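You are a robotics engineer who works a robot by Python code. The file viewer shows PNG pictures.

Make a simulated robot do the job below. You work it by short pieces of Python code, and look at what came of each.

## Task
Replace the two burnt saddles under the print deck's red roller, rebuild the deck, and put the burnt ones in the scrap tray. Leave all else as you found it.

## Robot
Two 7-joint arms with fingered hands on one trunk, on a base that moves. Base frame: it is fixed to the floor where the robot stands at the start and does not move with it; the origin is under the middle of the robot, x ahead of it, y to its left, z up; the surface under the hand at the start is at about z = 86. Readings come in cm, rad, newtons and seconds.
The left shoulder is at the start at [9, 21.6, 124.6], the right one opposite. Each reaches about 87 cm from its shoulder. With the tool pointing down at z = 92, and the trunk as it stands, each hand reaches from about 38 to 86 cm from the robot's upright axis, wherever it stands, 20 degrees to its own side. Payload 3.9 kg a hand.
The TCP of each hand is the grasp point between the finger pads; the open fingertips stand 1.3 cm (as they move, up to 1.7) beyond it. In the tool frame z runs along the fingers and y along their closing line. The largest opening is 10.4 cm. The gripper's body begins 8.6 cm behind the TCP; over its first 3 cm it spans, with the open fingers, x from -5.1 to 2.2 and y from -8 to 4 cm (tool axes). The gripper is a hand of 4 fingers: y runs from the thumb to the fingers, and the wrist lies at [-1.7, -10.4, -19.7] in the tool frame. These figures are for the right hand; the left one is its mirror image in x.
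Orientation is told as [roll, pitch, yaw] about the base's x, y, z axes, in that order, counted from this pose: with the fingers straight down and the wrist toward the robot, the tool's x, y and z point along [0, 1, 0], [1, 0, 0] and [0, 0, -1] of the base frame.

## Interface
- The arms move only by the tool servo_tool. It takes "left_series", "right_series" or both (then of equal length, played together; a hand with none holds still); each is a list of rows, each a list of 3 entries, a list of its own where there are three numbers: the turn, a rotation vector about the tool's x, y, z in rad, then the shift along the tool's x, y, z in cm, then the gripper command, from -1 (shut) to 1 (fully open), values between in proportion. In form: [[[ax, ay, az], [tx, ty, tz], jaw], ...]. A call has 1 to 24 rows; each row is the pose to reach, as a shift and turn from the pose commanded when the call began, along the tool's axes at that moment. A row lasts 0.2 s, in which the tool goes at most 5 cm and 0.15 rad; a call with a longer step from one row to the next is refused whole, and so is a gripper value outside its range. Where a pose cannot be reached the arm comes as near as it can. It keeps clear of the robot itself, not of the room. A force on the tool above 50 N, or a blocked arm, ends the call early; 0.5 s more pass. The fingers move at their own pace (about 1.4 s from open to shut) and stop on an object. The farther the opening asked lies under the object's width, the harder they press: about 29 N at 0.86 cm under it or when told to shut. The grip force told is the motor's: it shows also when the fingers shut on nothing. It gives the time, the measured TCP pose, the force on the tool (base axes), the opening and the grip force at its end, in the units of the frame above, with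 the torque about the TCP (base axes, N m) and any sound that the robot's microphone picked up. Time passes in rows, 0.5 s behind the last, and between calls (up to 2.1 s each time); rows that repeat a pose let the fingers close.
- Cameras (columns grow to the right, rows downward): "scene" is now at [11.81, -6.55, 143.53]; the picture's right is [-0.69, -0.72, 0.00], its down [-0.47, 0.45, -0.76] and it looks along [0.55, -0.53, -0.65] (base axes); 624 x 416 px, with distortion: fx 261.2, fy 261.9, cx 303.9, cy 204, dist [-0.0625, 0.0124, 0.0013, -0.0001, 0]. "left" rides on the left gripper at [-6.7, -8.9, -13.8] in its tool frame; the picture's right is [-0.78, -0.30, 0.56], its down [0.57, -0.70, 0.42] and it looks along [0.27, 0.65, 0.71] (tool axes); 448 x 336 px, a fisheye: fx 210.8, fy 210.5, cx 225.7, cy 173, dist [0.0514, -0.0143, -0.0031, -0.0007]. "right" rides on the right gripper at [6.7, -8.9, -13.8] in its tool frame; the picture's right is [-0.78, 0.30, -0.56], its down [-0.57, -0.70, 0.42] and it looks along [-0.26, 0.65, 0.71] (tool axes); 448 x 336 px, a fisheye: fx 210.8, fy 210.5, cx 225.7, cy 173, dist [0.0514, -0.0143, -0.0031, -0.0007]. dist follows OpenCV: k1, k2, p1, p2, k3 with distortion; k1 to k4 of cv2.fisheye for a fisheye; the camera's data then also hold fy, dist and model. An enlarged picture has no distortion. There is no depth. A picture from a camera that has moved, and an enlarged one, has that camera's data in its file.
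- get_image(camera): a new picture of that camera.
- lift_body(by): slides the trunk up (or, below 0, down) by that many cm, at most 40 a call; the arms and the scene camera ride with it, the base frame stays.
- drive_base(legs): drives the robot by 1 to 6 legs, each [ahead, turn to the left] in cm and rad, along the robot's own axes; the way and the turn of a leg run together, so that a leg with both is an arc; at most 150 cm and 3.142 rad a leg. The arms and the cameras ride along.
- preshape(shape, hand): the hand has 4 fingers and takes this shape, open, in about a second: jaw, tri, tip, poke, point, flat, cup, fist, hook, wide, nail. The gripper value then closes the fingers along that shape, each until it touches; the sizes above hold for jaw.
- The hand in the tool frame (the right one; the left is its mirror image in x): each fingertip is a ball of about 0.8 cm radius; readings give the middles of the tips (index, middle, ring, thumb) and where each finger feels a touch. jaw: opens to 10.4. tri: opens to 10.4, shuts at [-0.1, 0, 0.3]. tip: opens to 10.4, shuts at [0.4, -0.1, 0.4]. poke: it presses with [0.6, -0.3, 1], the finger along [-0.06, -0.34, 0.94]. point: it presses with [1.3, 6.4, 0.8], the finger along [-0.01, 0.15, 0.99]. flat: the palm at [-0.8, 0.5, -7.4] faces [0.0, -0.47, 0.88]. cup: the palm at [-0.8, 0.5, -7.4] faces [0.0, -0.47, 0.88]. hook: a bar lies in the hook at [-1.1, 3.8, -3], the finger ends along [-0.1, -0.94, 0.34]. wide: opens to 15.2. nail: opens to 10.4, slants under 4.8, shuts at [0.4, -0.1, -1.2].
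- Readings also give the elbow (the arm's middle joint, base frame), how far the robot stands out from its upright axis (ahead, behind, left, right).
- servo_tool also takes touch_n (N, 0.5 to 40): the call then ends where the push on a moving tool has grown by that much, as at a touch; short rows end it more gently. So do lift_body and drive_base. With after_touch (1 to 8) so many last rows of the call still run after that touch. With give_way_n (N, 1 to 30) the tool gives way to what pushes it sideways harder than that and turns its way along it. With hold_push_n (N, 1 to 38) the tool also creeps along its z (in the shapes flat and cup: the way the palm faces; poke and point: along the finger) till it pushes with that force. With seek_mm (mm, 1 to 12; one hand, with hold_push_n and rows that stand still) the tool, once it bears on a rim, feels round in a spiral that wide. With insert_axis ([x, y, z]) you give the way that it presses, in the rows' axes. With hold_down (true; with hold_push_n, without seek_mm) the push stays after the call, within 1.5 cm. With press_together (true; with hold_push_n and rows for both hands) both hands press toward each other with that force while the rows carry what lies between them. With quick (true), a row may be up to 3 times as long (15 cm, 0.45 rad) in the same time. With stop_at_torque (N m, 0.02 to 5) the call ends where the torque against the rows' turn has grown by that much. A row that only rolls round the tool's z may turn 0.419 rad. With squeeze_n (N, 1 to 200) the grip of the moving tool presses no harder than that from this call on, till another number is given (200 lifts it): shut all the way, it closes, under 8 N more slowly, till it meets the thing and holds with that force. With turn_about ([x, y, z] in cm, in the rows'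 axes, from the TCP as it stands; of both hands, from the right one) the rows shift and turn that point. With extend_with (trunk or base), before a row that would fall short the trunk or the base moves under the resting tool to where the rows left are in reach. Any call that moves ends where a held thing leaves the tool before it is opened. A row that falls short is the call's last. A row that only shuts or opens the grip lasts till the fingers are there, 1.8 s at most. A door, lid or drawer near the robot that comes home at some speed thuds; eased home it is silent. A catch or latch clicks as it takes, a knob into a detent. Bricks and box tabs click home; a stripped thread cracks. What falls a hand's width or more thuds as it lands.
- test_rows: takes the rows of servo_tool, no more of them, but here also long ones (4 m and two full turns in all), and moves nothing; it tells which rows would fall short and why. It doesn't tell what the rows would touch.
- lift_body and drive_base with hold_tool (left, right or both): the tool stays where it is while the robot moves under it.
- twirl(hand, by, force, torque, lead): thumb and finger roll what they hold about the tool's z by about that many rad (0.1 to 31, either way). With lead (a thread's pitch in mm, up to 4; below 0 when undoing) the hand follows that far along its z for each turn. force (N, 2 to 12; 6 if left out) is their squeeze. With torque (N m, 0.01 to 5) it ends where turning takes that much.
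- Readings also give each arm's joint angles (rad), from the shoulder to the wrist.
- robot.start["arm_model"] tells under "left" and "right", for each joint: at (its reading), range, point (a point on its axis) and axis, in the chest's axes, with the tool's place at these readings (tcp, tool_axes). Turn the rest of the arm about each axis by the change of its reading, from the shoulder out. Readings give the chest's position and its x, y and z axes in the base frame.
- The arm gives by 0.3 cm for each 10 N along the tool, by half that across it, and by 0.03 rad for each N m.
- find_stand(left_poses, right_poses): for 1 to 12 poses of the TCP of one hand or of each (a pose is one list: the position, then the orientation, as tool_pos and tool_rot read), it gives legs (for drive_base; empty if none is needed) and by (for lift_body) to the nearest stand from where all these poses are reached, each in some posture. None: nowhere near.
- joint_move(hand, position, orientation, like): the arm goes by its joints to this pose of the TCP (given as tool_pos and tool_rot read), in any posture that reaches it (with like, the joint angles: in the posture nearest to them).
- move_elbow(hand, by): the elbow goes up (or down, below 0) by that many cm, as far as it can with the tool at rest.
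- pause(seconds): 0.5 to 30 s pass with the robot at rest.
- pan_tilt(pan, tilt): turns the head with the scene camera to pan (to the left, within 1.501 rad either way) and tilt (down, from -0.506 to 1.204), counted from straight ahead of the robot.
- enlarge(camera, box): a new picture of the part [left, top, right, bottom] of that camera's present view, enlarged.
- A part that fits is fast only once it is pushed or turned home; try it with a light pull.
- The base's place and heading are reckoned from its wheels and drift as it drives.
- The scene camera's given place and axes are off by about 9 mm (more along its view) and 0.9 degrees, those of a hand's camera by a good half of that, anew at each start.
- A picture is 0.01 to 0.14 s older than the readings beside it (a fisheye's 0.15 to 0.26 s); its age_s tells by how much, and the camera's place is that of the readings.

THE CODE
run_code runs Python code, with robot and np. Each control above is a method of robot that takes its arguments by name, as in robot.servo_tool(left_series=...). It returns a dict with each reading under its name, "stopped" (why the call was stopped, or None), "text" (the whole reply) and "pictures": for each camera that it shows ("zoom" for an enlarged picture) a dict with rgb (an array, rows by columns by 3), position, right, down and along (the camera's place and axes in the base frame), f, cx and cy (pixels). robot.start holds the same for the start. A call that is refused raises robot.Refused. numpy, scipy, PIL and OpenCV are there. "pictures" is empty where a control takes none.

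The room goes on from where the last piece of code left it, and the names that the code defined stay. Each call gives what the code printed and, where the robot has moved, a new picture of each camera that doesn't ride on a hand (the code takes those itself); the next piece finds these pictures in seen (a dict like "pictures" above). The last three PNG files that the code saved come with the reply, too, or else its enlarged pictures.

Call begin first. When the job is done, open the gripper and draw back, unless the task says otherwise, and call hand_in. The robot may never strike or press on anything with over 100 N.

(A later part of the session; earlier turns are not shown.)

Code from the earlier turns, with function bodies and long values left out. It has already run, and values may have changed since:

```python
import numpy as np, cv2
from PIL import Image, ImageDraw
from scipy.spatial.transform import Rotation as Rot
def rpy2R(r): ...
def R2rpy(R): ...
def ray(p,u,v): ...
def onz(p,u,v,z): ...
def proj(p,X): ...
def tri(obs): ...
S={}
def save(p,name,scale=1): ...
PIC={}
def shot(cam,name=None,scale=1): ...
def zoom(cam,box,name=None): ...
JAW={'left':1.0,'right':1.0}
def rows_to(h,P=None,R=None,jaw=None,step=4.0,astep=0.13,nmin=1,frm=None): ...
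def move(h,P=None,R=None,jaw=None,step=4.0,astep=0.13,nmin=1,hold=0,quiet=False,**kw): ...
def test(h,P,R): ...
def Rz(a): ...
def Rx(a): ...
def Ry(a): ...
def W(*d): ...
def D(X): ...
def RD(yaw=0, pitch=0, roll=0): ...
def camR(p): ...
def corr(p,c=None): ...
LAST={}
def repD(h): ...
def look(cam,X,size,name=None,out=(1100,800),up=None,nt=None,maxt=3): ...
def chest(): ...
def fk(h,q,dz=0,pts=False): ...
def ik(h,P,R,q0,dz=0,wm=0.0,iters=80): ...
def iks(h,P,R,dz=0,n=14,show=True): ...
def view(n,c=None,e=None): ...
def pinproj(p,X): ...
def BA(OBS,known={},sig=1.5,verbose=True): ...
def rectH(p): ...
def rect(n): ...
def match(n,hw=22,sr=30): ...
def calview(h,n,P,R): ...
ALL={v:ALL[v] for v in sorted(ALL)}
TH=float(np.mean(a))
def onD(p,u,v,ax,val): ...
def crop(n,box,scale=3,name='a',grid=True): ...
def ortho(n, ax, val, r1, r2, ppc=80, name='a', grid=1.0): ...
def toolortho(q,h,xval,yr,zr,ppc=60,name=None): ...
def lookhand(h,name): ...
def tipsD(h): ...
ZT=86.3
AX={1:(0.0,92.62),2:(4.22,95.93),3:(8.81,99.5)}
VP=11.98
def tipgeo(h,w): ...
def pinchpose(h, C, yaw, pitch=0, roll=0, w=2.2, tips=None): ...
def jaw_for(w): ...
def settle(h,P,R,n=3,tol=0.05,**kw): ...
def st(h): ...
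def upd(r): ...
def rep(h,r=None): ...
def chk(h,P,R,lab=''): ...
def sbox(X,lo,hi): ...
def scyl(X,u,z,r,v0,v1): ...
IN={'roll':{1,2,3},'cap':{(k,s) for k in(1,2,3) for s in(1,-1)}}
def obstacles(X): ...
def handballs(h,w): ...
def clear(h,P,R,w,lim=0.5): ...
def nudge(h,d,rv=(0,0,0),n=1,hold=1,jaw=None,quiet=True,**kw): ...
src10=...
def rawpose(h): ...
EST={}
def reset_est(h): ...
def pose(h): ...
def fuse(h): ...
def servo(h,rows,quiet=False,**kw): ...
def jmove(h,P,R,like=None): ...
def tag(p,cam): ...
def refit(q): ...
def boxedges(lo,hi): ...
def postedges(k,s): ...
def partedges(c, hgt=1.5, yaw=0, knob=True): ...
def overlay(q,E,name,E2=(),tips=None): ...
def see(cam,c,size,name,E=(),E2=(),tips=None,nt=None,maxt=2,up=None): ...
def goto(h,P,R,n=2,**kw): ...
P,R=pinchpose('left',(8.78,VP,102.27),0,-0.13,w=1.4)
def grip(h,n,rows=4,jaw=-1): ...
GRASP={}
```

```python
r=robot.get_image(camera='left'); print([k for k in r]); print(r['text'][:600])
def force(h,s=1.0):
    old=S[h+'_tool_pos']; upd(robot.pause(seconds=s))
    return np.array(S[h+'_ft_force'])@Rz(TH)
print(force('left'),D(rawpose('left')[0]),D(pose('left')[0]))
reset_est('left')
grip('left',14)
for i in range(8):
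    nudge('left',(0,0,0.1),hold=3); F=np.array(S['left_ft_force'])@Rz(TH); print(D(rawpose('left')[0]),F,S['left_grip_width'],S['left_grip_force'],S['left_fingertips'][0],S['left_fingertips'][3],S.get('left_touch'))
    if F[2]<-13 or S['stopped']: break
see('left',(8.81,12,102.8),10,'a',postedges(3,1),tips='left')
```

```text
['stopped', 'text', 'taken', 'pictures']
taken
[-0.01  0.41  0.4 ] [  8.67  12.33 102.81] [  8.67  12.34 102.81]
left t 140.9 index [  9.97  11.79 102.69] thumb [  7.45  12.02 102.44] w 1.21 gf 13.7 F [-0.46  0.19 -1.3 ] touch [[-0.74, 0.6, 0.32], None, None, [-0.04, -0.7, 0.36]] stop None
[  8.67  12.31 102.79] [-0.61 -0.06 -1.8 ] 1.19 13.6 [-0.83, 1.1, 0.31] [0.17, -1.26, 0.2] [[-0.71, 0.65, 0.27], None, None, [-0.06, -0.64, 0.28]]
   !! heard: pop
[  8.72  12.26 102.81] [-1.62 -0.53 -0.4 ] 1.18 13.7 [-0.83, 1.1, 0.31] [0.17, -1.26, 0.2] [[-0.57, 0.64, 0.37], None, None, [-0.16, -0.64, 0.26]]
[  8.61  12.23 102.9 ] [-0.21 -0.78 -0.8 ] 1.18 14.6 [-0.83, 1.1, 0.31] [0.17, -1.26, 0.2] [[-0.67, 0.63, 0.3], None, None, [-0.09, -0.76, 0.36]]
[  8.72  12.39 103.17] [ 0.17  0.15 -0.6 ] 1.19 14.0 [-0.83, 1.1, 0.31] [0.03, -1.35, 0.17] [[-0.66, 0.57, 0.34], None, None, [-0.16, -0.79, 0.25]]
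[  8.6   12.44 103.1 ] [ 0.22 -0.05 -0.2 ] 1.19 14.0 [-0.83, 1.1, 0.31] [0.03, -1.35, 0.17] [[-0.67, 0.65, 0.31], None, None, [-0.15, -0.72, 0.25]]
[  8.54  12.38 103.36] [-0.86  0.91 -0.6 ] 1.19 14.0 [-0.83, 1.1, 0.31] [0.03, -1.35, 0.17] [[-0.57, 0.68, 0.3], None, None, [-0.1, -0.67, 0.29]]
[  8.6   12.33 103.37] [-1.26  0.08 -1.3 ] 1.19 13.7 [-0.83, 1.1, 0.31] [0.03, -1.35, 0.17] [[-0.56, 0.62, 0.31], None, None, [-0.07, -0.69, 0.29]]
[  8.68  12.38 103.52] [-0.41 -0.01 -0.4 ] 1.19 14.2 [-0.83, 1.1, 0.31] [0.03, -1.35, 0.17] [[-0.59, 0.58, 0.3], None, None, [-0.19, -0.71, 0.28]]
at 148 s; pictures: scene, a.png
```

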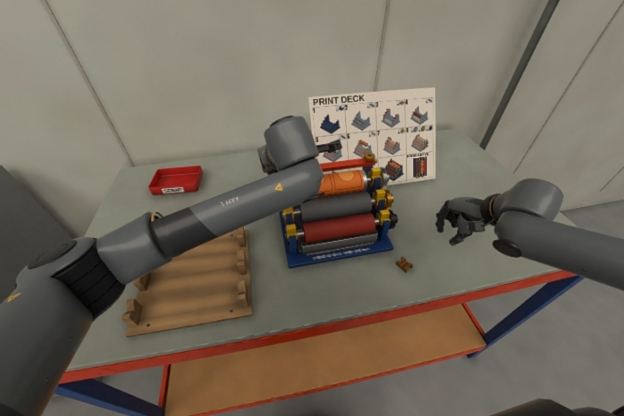

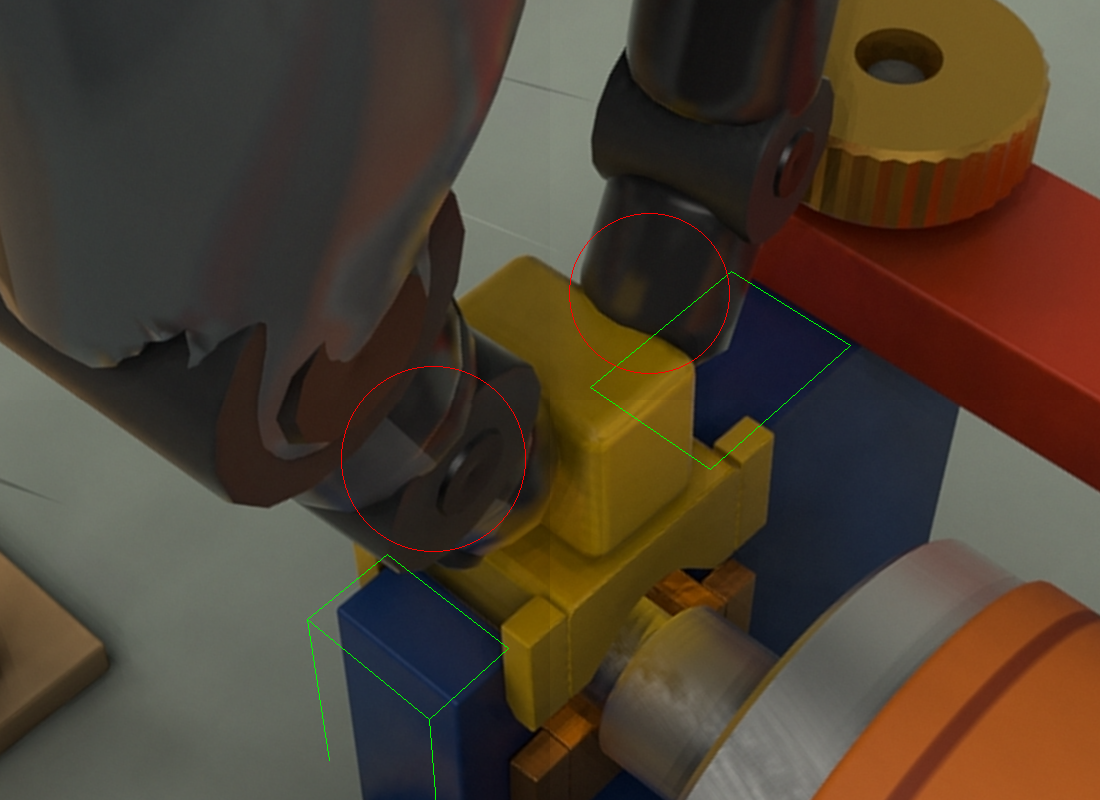

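```python
for n in ['L1','L2','L3','L4','L5','L6','L7','L8','K2','R1','R2','R3','R6','R7','SR1']:
    q=PIC[n]; h=q['cam']; P_=np.array(q['S'][h+'_tool_pos']); R_=rpy2R(q['S'][h+'_tool_rot'])
    print(n,R_.T@(q['rawP']-P_),np.round(R_.T@q['rawR'][:,2],4).tolist())
q=LAST['left']; P_,R_=rawpose('left'); print('now',R_.T@(q['rawP']-P_),np.round(R_.T@q['rawR'][:,2],4).tolist())
grip('left',8,rows=2)
nudge('left',(0,0,1.3),n=4,touch_n=4); st('left')
q=see('left',(8.81,12,103.2),10,'a',postedges(3,1),tips='left')
q=LAST['left']; P_,R_=rawpose('left'); print('now',R_.T@(q['rawP']-P_),np.round(R_.T@q['rawR'][:,2],4).tolist())
```

```text
L1 [ -6.71  -8.89 -13.7 ] [0.2661, 0.6485, 0.7132]
L2 [ -6.75  -8.89 -13.81] [0.2638, 0.6482, 0.7143]
L3 [ -6.75  -8.8  -13.79] [0.2639, 0.6496, 0.713]
L4 [ -6.64  -8.84 -13.52] [0.2653, 0.6474, 0.7144]
L5 [ -6.82  -8.91 -13.74] [0.2643, 0.65, 0.7125]
L6 [ -6.68  -8.89 -13.79] [0.2654, 0.6495, 0.7125]
L7 [ -6.73  -9.06 -13.48] [0.265, 0.6482, 0.7139]
L8 [ -6.69  -8.92 -13.76] [0.2669, 0.6471, 0.7142]
K2 [ -6.62  -8.75 -13.64] [0.2677, 0.6468, 0.7142]
R1 [  6.65  -8.77 -13.8 ] [-0.2621, 0.6484, 0.7148]
R2 [  6.81  -8.73 -13.71] [-0.2638, 0.6495, 0.7132]
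R3 [  6.88  -8.79 -13.68] [-0.2662, 0.6492, 0.7126]
R6 [  6.76  -8.75 -13.76] [-0.2663, 0.647, 0.7145]
R7 [  6.7   -8.92 -13.71] [-0.2629, 0.6498, 0.7132]
SR1 [  6.81  -8.77 -13.71] [-0.2623, 0.6492, 0.714]
now [ -6.77  -8.88 -13.8 ] [0.2648, 0.6487, 0.7135]
left t 149.0 index [  9.96  11.81 103.29] thumb [  7.37  12.04 103.13] w 1.16 gf 8.6 F [-0.09  1.11 -1.  ] touch [[-0.59, 0.55, 0.31], None, None, [-0.19, -0.7, 0.27]] stop None
left t 150.3 index [ 10.08  11.92 104.64] thumb [  7.41  12.1  104.35] w 1.08 gf 8.7 F [ 0.05  0.22 -0.2 ] touch [[-0.76, 0.73, 0.25], None, None, [-0.21, -0.69, 0.3]] stop None
now [ -6.76  -8.9  -13.71] [0.2647, 0.6481, 0.7141]
at 150 s; pictures: scene, a.png
```

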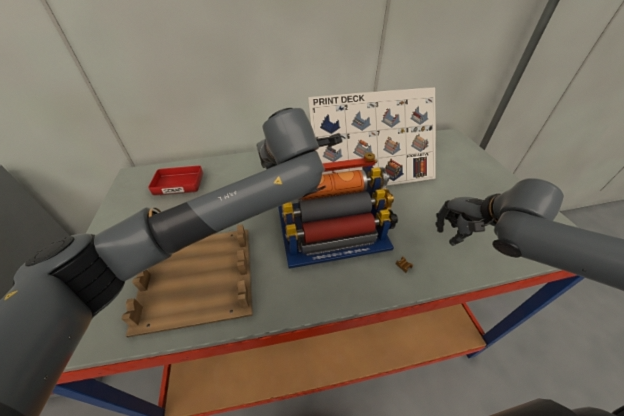

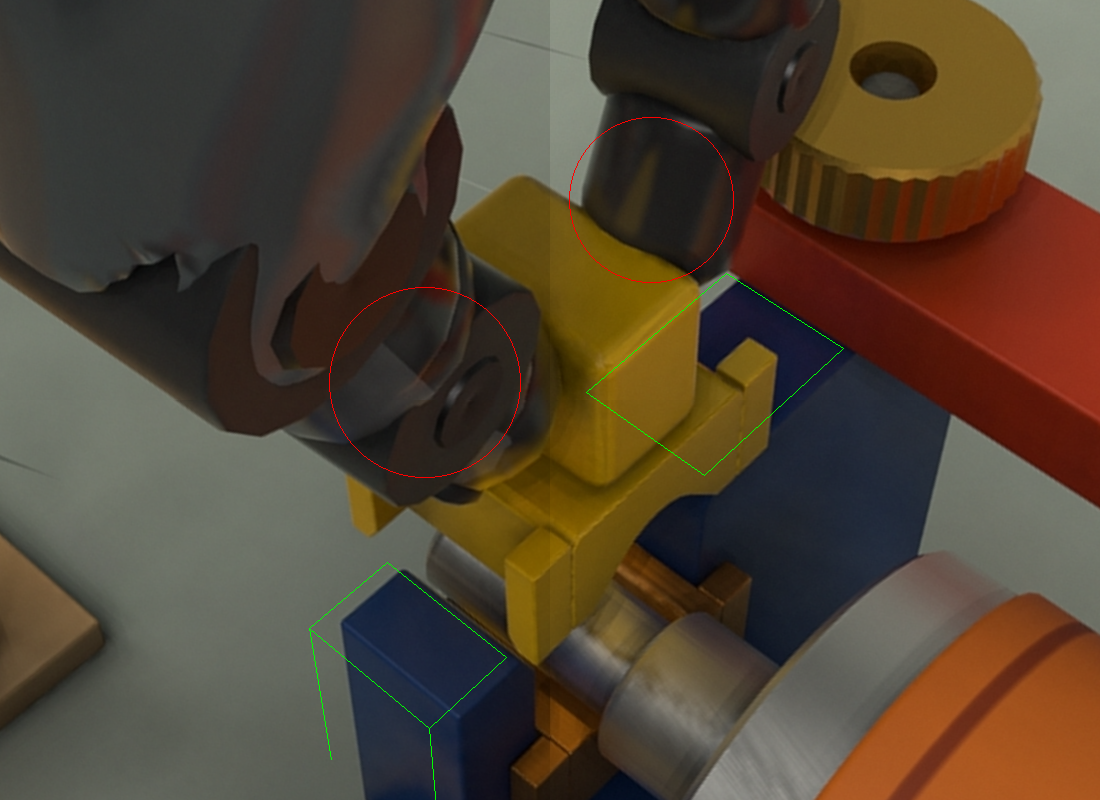

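```python
q=dict(PIC['a']); q['rawP']=LAST['left']['rawP']; q['rawR']=LAST['left']['rawR']; overlay(corr(q),postedges(3,1),'a')
nudge('left',(0,0,1.5),n=2,hold=2)
c=np.zeros(3); p0=D(rawpose('left')[0]); im0=tag(shot('left'),'left'); c0=D(im0['position'])
for d in [(-.1,0,0),(-.1,0,0),(.1,0,0),(.1,0,0),(0,.1,0),(0,.1,0),(0,-.1,0),(0,-.1,0),(0,0,.1),(0,0,.1),(0,0,-.1),(0,0,-.1)]:
    nudge('left',d,hold=2); c+=d; im=tag(shot('left'),'left')
    print(c,'tool',D(rawpose('left')[0])-p0-c,'cam',D(im['position'])-c0-c,Rot.from_matrix(im['rawR']@im0['rawR'].T).as_rotvec()*1000,'fk',D(fk('left',S['left_joint angles'])[0])-p0-c)
```

```text
[-0.1  0.   0. ] tool [ 0.04  0.12 -0.04] cam [ 0.02  0.03 -0.08] [0.7  0.18 0.22] fk [0.03 0.03 0.1 ]
[-0.2  0.   0. ] tool [0.03 0.01 0.04] cam [ 0.03  0.17 -0.1 ] [0.01 0.2  0.28] fk [0.03 0.02 0.12]
[-0.1  0.   0. ] tool [-0.04  0.01  0.01] cam [-0.05  0.16 -0.13] [0.11 0.19 0.42] fk [-0.01  0.08  0.1 ]
[0. 0. 0.] tool [0.1  0.17 0.05] cam [-0.09  0.17 -0.14] [ 0.16 -1.37 -0.93] fk [0.03 0.13 0.04]
[0.  0.1 0. ] tool [0.1  0.08 0.05] cam [-0.09  0.08 -0.14] [ 0.21 -1.51 -0.8 ] fk [-0.03 -0.02  0.07]
[0.  0.2 0. ] tool [0.08 0.05 0.07] cam [-0.09  0.01 -0.04] [-1.    0.97 -0.91] fk [0.05 0.14 0.12]
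[0.  0.1 0. ] tool [ 0.04 -0.03  0.  ] cam [-0.07  0.09 -0.2 ] [ 0.5   0.68 -1.01] fk [0.03 0.13 0.04]
[0. 0. 0.] tool [-0.04  0.03 -0.08] cam [ 0.09 -0.03 -0.08] [-0.29  0.77 -0.08] fk [0.01 0.03 0.06]
[0.  0.  0.1] tool [0.12 0.06 0.03] cam [-0.04  0.04 -0.2 ] [-0.28 -0.95  0.14] fk [0.07 0.06 0.08]
[0.  0.  0.2] tool [-0.05 -0.06 -0.14] cam [ 0.11 -0.02 -0.2 ] [ 1.06 -0.95 -0.3 ] fk [ 0.05 -0.02  0.01]
[0.  0.  0.1] tool [-0.04 -0.07 -0.04] cam [ 0.1  -0.03 -0.11] [ 1.01 -0.88 -0.45] fk [ 0.06 -0.01  0.12]
[0. 0. 0.] tool [-0.07  0.01  0.19] cam [ 0.15 -0.02 -0.02] [ 1.11  0.74 -1.35] fk [0.09 0.01 0.13]
at 160 s; pictures: scene, a.png
```

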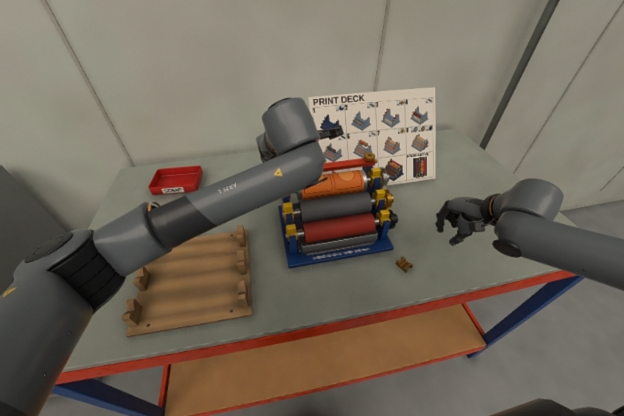

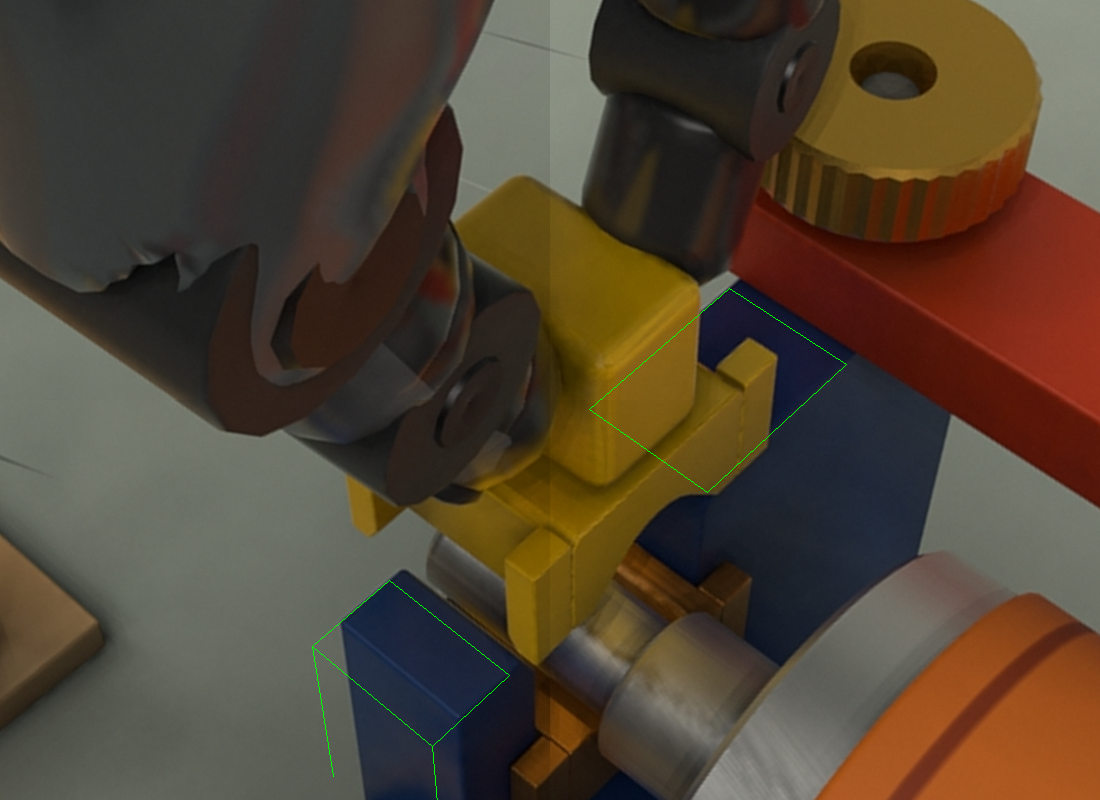

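```python
MOUNT={}
for h in('left','right'):
    ps=[];rs=[]
    for n,q in PIC.items():
        if q.get('cam')==h and 'S' in q and 'est' not in q and len(n)>1:
            P_=np.array(q['S'][h+'_tool_pos']); R_=rpy2R(q['S'][h+'_tool_rot']); ps.append(R_.T@(q['rawP']-P_)); rs.append(R_.T@q['rawR'])
    MOUNT[h]=[np.mean(ps,0),Rot.from_matrix(rs).mean().as_matrix()]; print(h,len(ps),MOUNT[h][0])
m=(MOUNT['right'][0]+MOUNT['left'][0]*[-1,1,1])/2; MOUNT['right'][0]=m; MOUNT['left'][0]=m*[-1,1,1]
for n,q in PIC.items():
    h=q.get('cam')
    if h in('left','right') and 'S' in q and 'est' not in q and len(n)>1 and 'avg' not in q:
        P_=np.array(q['S'][h+'_tool_pos']); R_=rpy2R(q['S'][h+'_tool_rot'])
        q['rawP']=(q['rawP']+P_+R_@MOUNT[h][0])/2; q['rawR']=Rot.from_matrix([q['rawR'],R_@MOUNT[h][1]]).mean().as_matrix(); q['avg']=1
PT,SD=BA(ALL,sig=1.0)
for n in PT:
    if n[0]!='c': print(n,D(PT[n]))
def refit(q):
    h=q['cam']
    if h=='scene': return q
    P,R,vp,vr=EST[h]; Rm=MOUNT[h][1]
    k=vp/(vp+0.08**2); kr=vr/(vr+0.002**2)
    Rt=q['rawR']@Rm.T; R2_=Rot.from_rotvec(kr*Rot.from_matrix(Rt@R.T).as_rotvec()).as_matrix()@R
    Pt=q['rawP']-R2_@MOUNT[h][0]; P2=P+k*(Pt-P)
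    q['rawP']=P2+R2_@MOUNT[h][0]; q['rawR']=R2_@Rm; q['est']=(P2,R2_)
    return corr(q)
see('left',(8.81,12,103.2),12,'a',postedges(3,1)+boxedges((12.55,5,101.08),(14.9,13.42,102.22)),tips='left')
```

```text
left 9 [ -6.71  -8.88 -13.69]
right 8 [  6.78  -8.83 -13.75]
scene [-14.22  -4.25  22.26] [-0.5   0.3  -0.15] sd [1.27 1.18 1.1 ] [0.08 0.1  0.1 ]
left [ 0.01 -4.39 -0.26] [-0.41 -0.33 -0.01] sd [1.03 1.14 1.06] [0.06 0.06 0.06]
right [-5.63 -5.1  -1.64] [-0.14 -0.34 -0.02] sd [1.25 1.25 1.15] [0.07 0.07 0.06]
L1 rms 0.5 e [-0.13 -1.38 -0.13] [-0.05  0.04  0.1 ] []
L2 rms 0.6 e [ 0.24  1.3  -0.05] [-0.    0.01  0.09] []
L3 rms 0.3 e [-3.97  1.47  1.42] [ 0.03 -0.03 -0.03] []
L4 rms 0.2 e [-0.43 -0.79  0.18] [-0.08  0.02  0.03] []
L5 rms 0.2 e [-0.22 -0.12 -1.33] [-0.04 -0.01 -0.01] []
L6 rms 0.2 e [1.62 2.05 1.1 ] [ 0.09  0.03 -0.09] []
L7 rms 0.2 e [ 2.23 -1.03 -1.46] [-0.04 -0.02 -0.07] []
L8 rms 0.3 e [ 0.66 -1.78  0.26] [ 0.07 -0.05 -0.01] []
R1 rms 0.4 e [-0.69 -2.05 -2.27] [-0.03 -0.01  0.06] []
R2 rms 0.4 e [0.34 1.3  0.77] [ 0.03  0.05 -0.11] []
R3 rms 0.2 e [ 0.2   0.31 -0.8 ] [0.   0.   0.03] []
R6 rms 0.2 e [-0.93 -0.33  0.41] [ 0.   -0.01  0.06] []
R7 rms 0.2 e [0.47 0.46 1.13] [ 0.01 -0.02 -0.06] []
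R8 rms 0.2 e [0.55 0.29 0.03] [ 0.02 -0.01 -0.02] []
R9 rms 0.1 e [-0.28 -0.28  0.63] [-0.04 -0.02  0.03] []
S1 rms 0.7 e [ 0.28 -0.3  -1.2 ] [-0.02  0.02  0.01] []
S2 rms 0.2 e [0.09 0.4  0.5 ] [ 0.03 -0.02  0.03] []
S3 rms 0.2 e [-0.42 -1.03  0.26] [-0.02  0.01 -0.04] []
S4 rms 0.1 e [-0.45  0.56  0.85] [0.02 0.01 0.  ] []
S5 rms 0.2 e [0.17 0.28 0.09] [-0.01 -0.02 -0.  ] []
cost 79.17545079029243
BBL [16.35 13.93 87.49]
BBR [ 16.52 -13.77  87.34]
BFL [-5.47 13.95 87.36]
BFR [ -5.4  -13.94  87.57]
JL2 [ 4.24 13.34 95.84]
JL3 [ 8.83 13.37 99.42]
JR2 [  4.23 -15.7   95.96]
JR3 [  8.82 -15.72  99.5 ]
NL [ 13.72  12.   103.72]
NR [ 13.73 -11.97 103.78]
bLBt [ 14.9   13.48 102.19]
bLFb [ 12.56  13.44 101.03]
bLFt [ 12.57  13.41 102.19]
bRFb [ 12.61 -13.45 101.13]
bRFt [ 12.55 -13.42 102.2 ]
at 160 s; pictures: a.png
```

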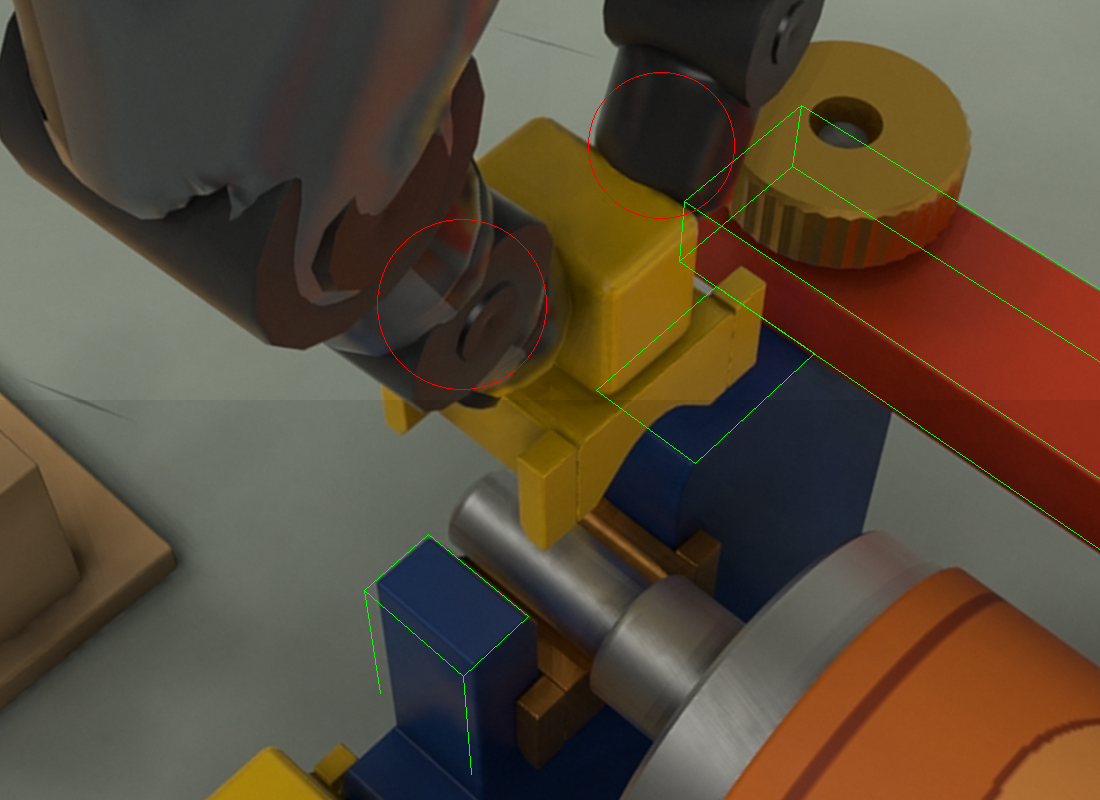

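```python
PARK={}
def setdown(h,key,c_from,c_to,R,Pg,wopen,zsafe,zbot):
    # Pg: hand position at grasp, with part bottom at zbot
    d=Rz(TH)@np.array([c_to[0]-c_from[0],c_to[1]-c_from[1],ZT-zbot]); Pt=Pg+d
    p=pose(h)[0]
    move(h,np.r_[p[:2],zsafe],R,quiet=True); move(h,np.r_[Pt[:2],zsafe],R,quiet=True,step=3)
    goto(h,Pt+[0,0,1.2],R,step=3)
    if S['stopped']: return
    move(h,Pt+[0,0,-0.5],R,step=0.1,touch_n=2.0,quiet=True); st(h)
    print('dz at touch',pose(h)[0][2]-Pt[2])
    PARK[key]=dict(c=c_to,pose=(np.r_[Pt[:2],pose(h)[0][2]],R),tips=S[h+'_fingertips'])
ZT=86.2
P,R=pinchpose('left',(8.78,VP,102.27),0,-0.13,w=1.4)
setdown('left',(3,1),(8.81,VP),(19,30),R,P,2.3,108,99.6)
see('left',(19,30,88.5),10,'a',partedges(np.array([19,30,ZT])),tips='left')
```

```text
left t 169.1 D [18.87 30.32 89.18] F [0.61 0.06 0.6 ] w 1.15 gf 8.0 touch [[-0.52, 0.68, 0.25], None, None, [-0.19, -0.7, 0.31]] stop stopped in row 16 (left hand): the force on the tool changed by as much as was asked; the commanded pose now lies on the row's line, as far along as the tool got
left t 169.1 index [20.28 29.86 89.  ] thumb [17.62 30.02 88.76] w 1.15 gf 8.0 F [0.61 0.06 0.6 ] touch [[-0.52, 0.68, 0.25], None, None, [-0.19, -0.7, 0.31]] stop stopped in row 16 (left hand): the force on the tool changed by as much as was asked; the commanded pose now lies on the row's line, as far along as the tool got
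dz at touch 0.00254178471091393
at 169 s; pictures: scene, a.png
```

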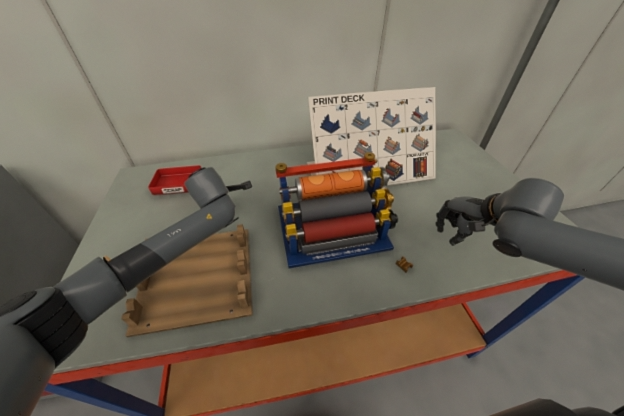

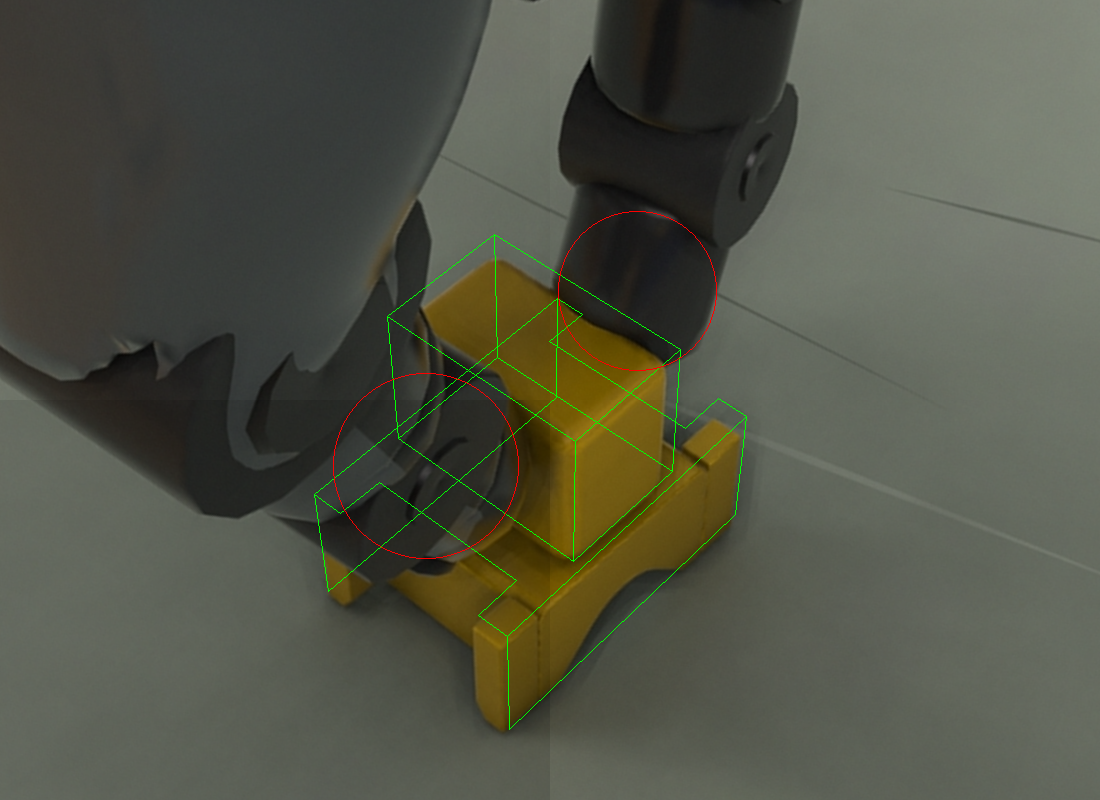

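```python
def release(h,w,up=4,rows=4):
    servo(h,[[[0,0,0],[0,0,0],jaw_for(w)]]*rows,quiet=True); st(h)
    nudge(h,(0,0,up),n=max(2,int(up/0.8)))
release('left',2.4)
see('left',(19,30,88),10,'a',partedges(np.array([19,30,ZT])),nt=1)
move('left',W(10,36,108),RD(-0.3,-0.15),quiet=True)
P,R=pinchpose('right',(8.78,-VP,102.35),0,-0.13,w=1.4); clear('right',P,R,2.1)
move('right',W(-2,-24,109),R,quiet=True,jaw=jaw_for(2.1)); move('right',P+[0,0,6],R,quiet=True)
goto('right',P+[0,0,3],R); goto('right',P+[0,0,2.2],R); st('right'); repD('right')
see('right',(8.81,-12,102.5),10,'b',postedges(3,-1),partedges(np.array([8.81,-VP,99.6])),tips='right')
```

```text
left t 170.9 index [20.9  29.94 89.02] thumb [17.01 29.83 88.57] w 2.39 gf 0.1 F [0.65 0.27 0.3 ] touch None stop None
  clear [(0.2, 'frame p3-1', 'thumb'), (0.22, 'cap3-1', 'thumb'), (0.22, 'nut-1', 'index'), (0.34, 'knob3-1', 'index')]
right t 180.6 index [ 10.57 -12.   104.8 ] thumb [  6.89 -11.86 104.31] w 2.05 gf 0.1 F [-0.45 -0.64  1.3 ] touch None stop None
right D [  8.62 -12.36 104.86] joints [-0.888, 2.47, 0.562, 1.936, 0.923, -0.583, 1.752] elbow [-33.73 -24.21 138.46]
at 181 s; pictures: scene, a.png, b.png
```

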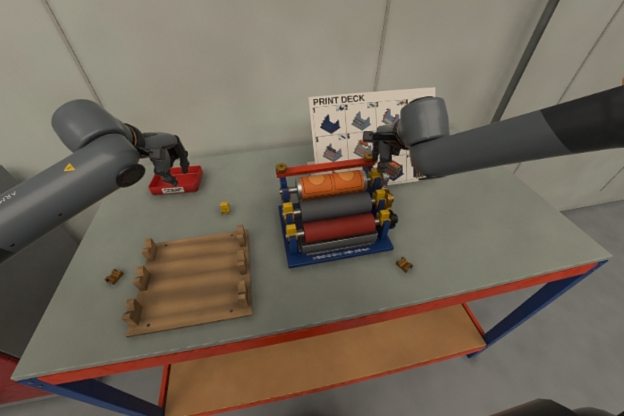

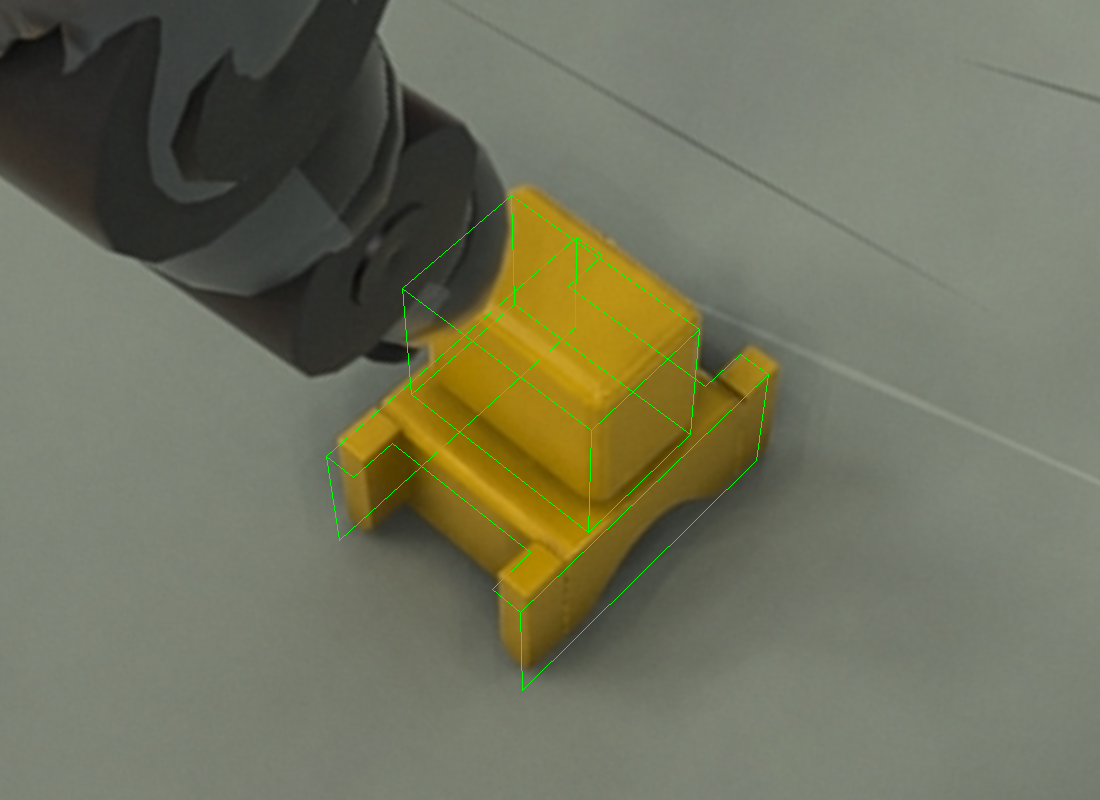

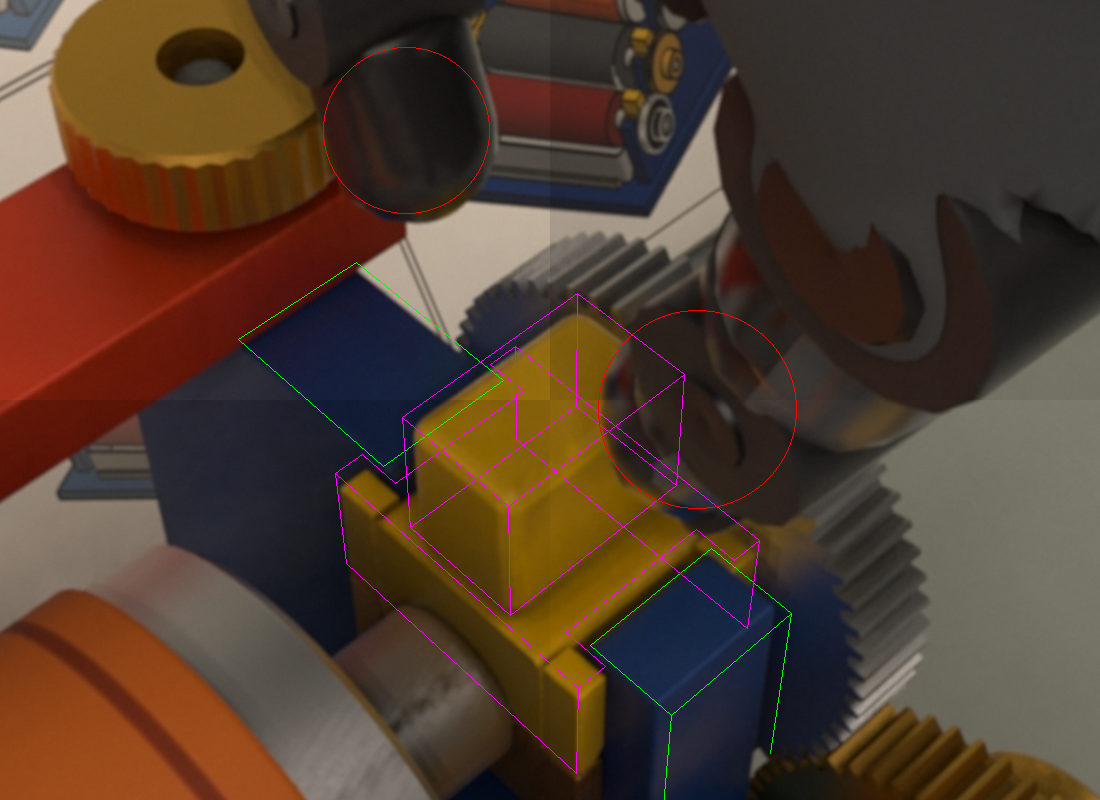

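```python
def elbow(h,by):
    r=upd(robot.move_elbow(hand=h,by=by)); EST[h][2]+=0.05**2; EST[h][3]+=0.002**2; fuse(h); repD(h); return r
nudge('right',(0,0,1.5),n=2)
elbow('right',-14)
goto('right',P+[0,0,2.2],R); goto('right',P+[0,0,1.6],R)
move('right',P,R,step=0.25,hold=1,touch_n=2.5); st('right')
def pull(h,total=0.6,fmax=13):
    for i in range(int(total/0.1)):
        r=nudge(h,(0,0,0.1),hold=2); F=np.array(S[h+'_ft_force'])@Rz(TH); print('  ',D(rawpose(h)[0]),F,S[h+'_grip_width'],S[h+'_grip_force'])
        if 'pop' in r['text']: return True
        if F[2]<-fmax or S['stopped']: break
    return False
if not S['stopped']:
    grip('right',12); GRASP[(3,-1)]=dict(pose=pose('right'),tips=S['right_fingertips'])
    if pull('right'):
        grip('right',8,rows=2); nudge('right',(0,0,2.2),n=8,touch_n=4); st('right')
see('right',(8.81,-12,103),10,'a',postedges(3,-1),tips='right')
```

```text
right D [  8.63 -12.32 106.35] joints [-1.152, 2.34, 0.935, 1.923, 0.955, -0.747, 1.56] elbow [-34.48 -26.61 135.5 ]
right t 186.9 D [  8.63 -12.37 102.68] F [-0.53 -0.35  0.5 ] w 2.05 gf 0.1 touch [None, None, None, [0.38, -2.35, 1.3]] stop None
right t 186.9 index [ 10.58 -12.   102.62] thumb [  6.9  -11.86 102.12] w 2.05 gf 0.1 F [-0.53 -0.35  0.5 ] touch [None, None, None, [0.38, -2.35, 1.3]] stop None
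right t 188.7 index [ 10.04 -11.89 102.47] thumb [  7.51 -12.2  102.16] w 0.95 gf 11.6 F [-0.16  0.99  0.1 ] touch [[0.7, 0.79, 0.31], None, None, [0.1, -0.65, 0.43]] stop None
   [  8.61 -12.42 102.72] [-0.73  0.02 -1.2 ] 0.94 12.5
   !! heard: pop
   [  8.64 -12.37 102.91] [-0.88  2.15  0.  ] 0.94 11.4
right t 190.8 index [ 10.05 -11.9  102.67] thumb [  7.55 -12.08 102.42] w 0.82 gf 8.8 F [-0.3   0.75  0.1 ] touch [[0.56, 0.62, 0.27], None, None, [0.08, -0.69, 0.46]] stop None
right t 192.8 index [ 10.05 -11.92 104.86] thumb [  7.55 -12.1  104.61] w 0.9 gf 7.8 F [-0.44  0.5   0.7 ] touch [[0.65, 0.76, 0.28], None, None, [0.18, -0.55, 0.37]] stop None
at 193 s; pictures: scene, a.png
```

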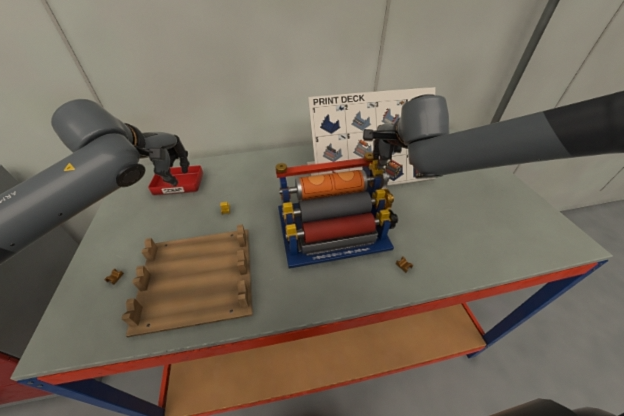

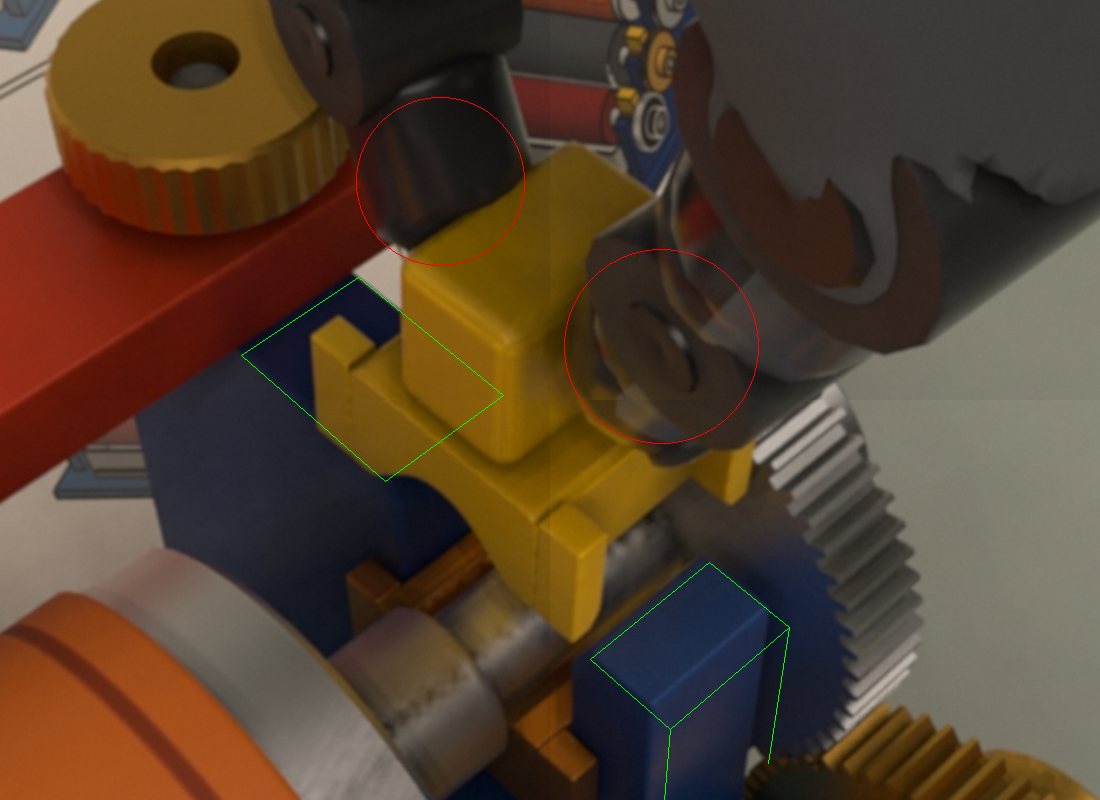

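```python
setdown('right',(3,-1),(8.81,-VP),(10,-28),R,P,2.3,108,99.6)
if S['stopped']: release('right',2.4)
see('right',(10,-28,88),10,'a',partedges(np.array([10,-28,ZT])),nt=1)
IN['cap']-={(3,1),(3,-1)}
repD('right')
```

```text
(est reset right [ 0.07 -0.02  6.28] [-6.25 -2.56 -3.93] )
  (est reset right [0.   0.03 5.88] [-2.35  4.69 -1.6 ] )
  (est reset right [-0.05  0.06  5.78] [-2.35  4.69 -1.6 ] )
  (est reset right [-0.39  0.1   1.96] [ -8.9    1.57 -10.73] )
  (est reset right [-0.2  -0.17  1.83] [-12.26  11.17  -6.63] )
  (est reset right [-0.25  0.17  2.06] [-4.63  2.51 -7.81] )
  (est reset right [-0.49 -0.04  2.12] [-6.42  4.43 -6.48] )
  (est reset right [-0.34  0.15  2.08] [-13.04   7.37 -12.73] )
  (est reset right [-0.49  0.09  2.25] [-11.26   7.47 -12.83] )
  (est reset right [-0.55  0.01  2.02] [-19.31   8.14 -16.43] )
  (est reset right [-0.51  0.01  2.29] [-11.83   7.92 -20.64] )
right t 209.8 index [ 10.13 -27.87  93.71] thumb [  7.62 -27.91  93.59] w 1.0 gf 8.3 F [ 0.44 -0.5  -0.4 ] touch [[0.63, 0.88, 0.3], None, None, [0.2, -0.61, 0.34]] stop None
dz at touch 4.712541784710908
right D [  8.7  -28.29  93.97] joints [-1.164, 2.569, 0.251, 1.398, -0.356, -0.045, 3.03] elbow [-30.61 -23.96 134.6 ]
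at 210 s; pictures: scene, a.png
```

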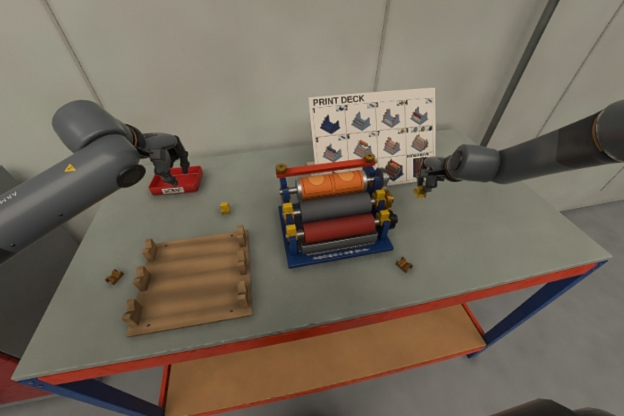

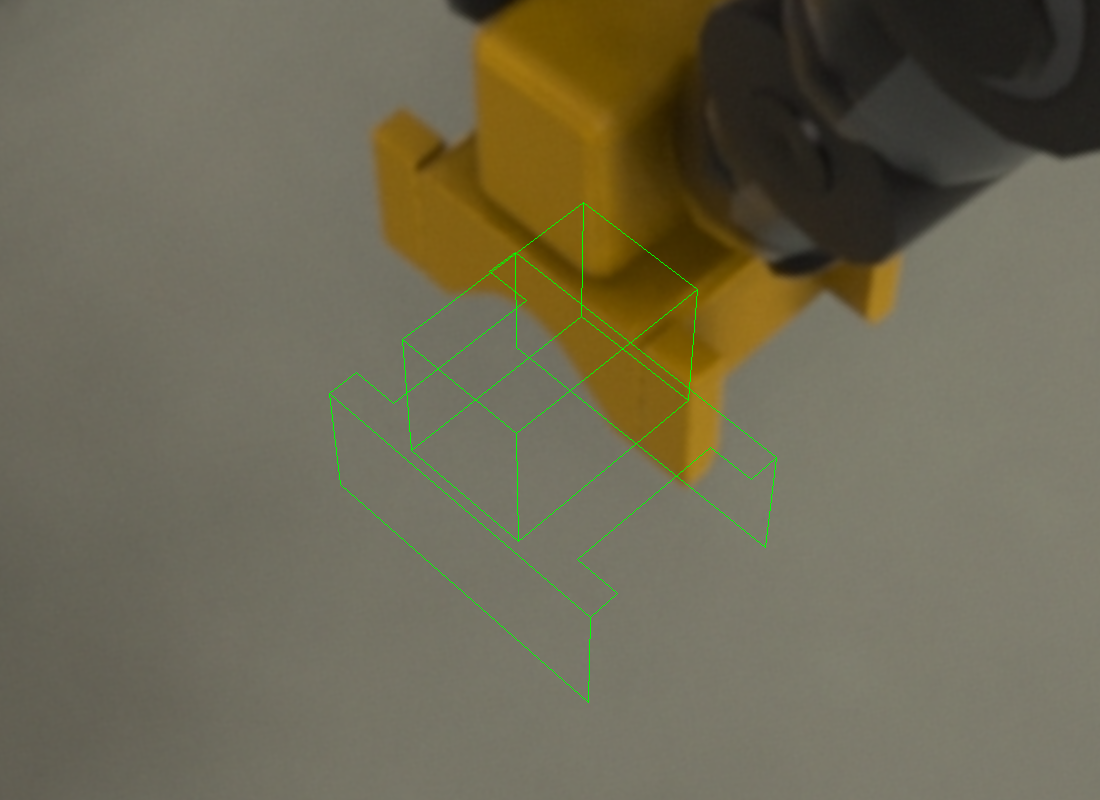

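```python
src11=r'''
class Short(Exception): pass
def move(h,P=None,R=None,jaw=None,step=4.0,astep=0.13,nmin=1,hold=0,quiet=False,check=True,**kw):
    if P is None: P=pose(h)[0]
    if R is None: R=pose(h)[1]
    p0,r0=pose(h)
    if check and (np.linalg.norm(P-p0)>3 or np.linalg.norm(Rot.from_matrix(r0.T@R).as_rotvec())>0.1):
        tx=robot.test_rows(**{h+'_series':rows_to(h,P,R,step=6,astep=0.2)[:24]})['text']
        if not tx.startswith('every'): raise Short(tx+str(S[h+'_joint angles']))
    for it in range(8):
        rows=rows_to(h,P,R,jaw,step,astep,nmin)
        last=len(rows)+hold<=24
        if last: rows=rows+[rows[-1]]*hold
        r=servo(h,rows[:24],quiet=quiet or not last,**kw)
        if r['stopped']: break
        if last:
            if np.linalg.norm(rawpose(h)[0]-P)>1.0 and 'hold_push_n' not in kw: raise Short('off target '+r['text'][-500:])
            break
    return r
'''
exec(src11)
r=nudge('right',(0,0,0),hold=0); print(r['text'][-400:])
reset_est('right')
move('right',W(2,-34,108),R); repD('right')
iks('right',W(2,-34,108),R)
```

```text
-0.356, -0.045, 3.03]
right_elbow: [4.49, -68.4, 134.6]
right joints allow a turn about the tool's z of: [0.0, 0.0]
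trunk travel left (down, up): [-67.3, 26.7]
robot x, y, heading: [-9.17, -22.67, -0.235]
stands out: [70.2, 24.4, 51.7, 54.9]
chest position: [-9.26, -22.83, 122.31]
chest axes: [[0.9733, -0.2294, -0.0002], [0.2294, 0.9733, 0.0], [0.0002, -0.0001, 1.0]]
head pan, tilt: [-0.199, 0.75]
right t 211.6 D [  1.94 -34.08 107.95] F [ 1.15 -0.42 -0.5 ] w 1.0 gf 8.3 touch [[0.65, 0.81, 0.33], None, None, [0.19, -0.65, 0.35]] stop None
right D [  1.94 -34.08 107.95] joints [-0.248, 2.367, -0.433, 1.684, -0.206, 0.182, 2.651] elbow [-41.96 -26.82 140.89]
   [-0.08  1.35  0.24  1.9   1.02 -1.08  0.6 ] margin 0.61 elbow [-45.48 -33.91 116.44]
   [ 1.44  0.    1.51  1.68 -0.68 -1.51 -0.97] margin 0.40 elbow [-17.65   0.11 118.86]
   [1.92 0.13 2.2  1.94 2.25 1.2  1.51] margin 0.37 elbow [-18.33   0.85 132.04]
   [-0.24  1.7   0.22  1.53 -1.58  0.78 -2.88] margin 0.13 elbow [-45.74 -34.2  126.19]
   [ 0.65  1.98 -0.91  1.59 -1.3   0.55 -2.92] margin 0.08 elbow [-45.01 -32.5  132.91]
   [-0.3   2.5  -0.4   1.89  1.1   0.01  1.48] margin 0.06 elbow [-40.64 -23.96 143.34]
at 212 s; pictures: scene
```

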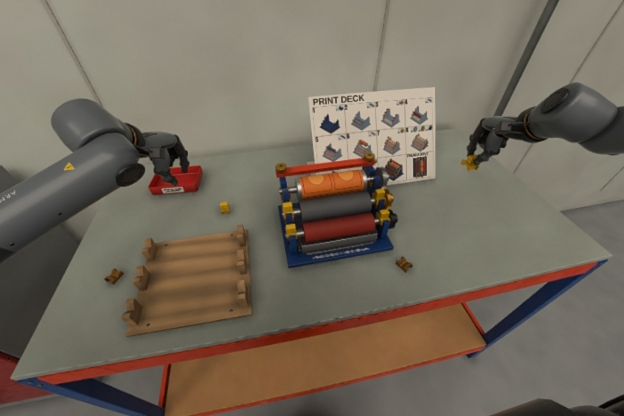

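```python
def good(h,P,R,q0):
    q,ep,er,mg=ik(h,P,R,q0,wm=0.3); print('like',q,ep,mg); return q
jmove('right',W(4,-34,107),R,like=good('right',W(4,-34,107),R,[0.3,1.1,-0.3,1.8,0.5,-1.0,0.9]))
setdown('right',(3,-1),(8.81,-VP),(10,-28),R,P,2.3,104,99.6)
repD('right')
see('right',(10,-28,88),10,'a',partedges(np.array([10,-28,ZT])),nt=1)
```

```text
like [-0.02  1.49  0.07  1.84  1.07 -0.95  0.67] 2.6411730254651024e-10 0.6726280088705479
Traceback (most recent call last):
  File "code46", line 4, in <module>
    jmove('right',W(4,-34,107),R,like=good('right',W(4,-34,107),R,[0.3,1.1,-0.3,1.8,0.5,-1.0,0.9]))
    ~~~~~^^^^^^^^^^^^^^^^^^^^^^^^^^^^^^^^^^^^^^^^^^^^^^^^^^^^^^^^^^^^^^^^^^^^^^^^^^^^^^^^^^^^^^^^^^
Refused: it found no way there; nothing moved
at 212 s; pictures: scene
```

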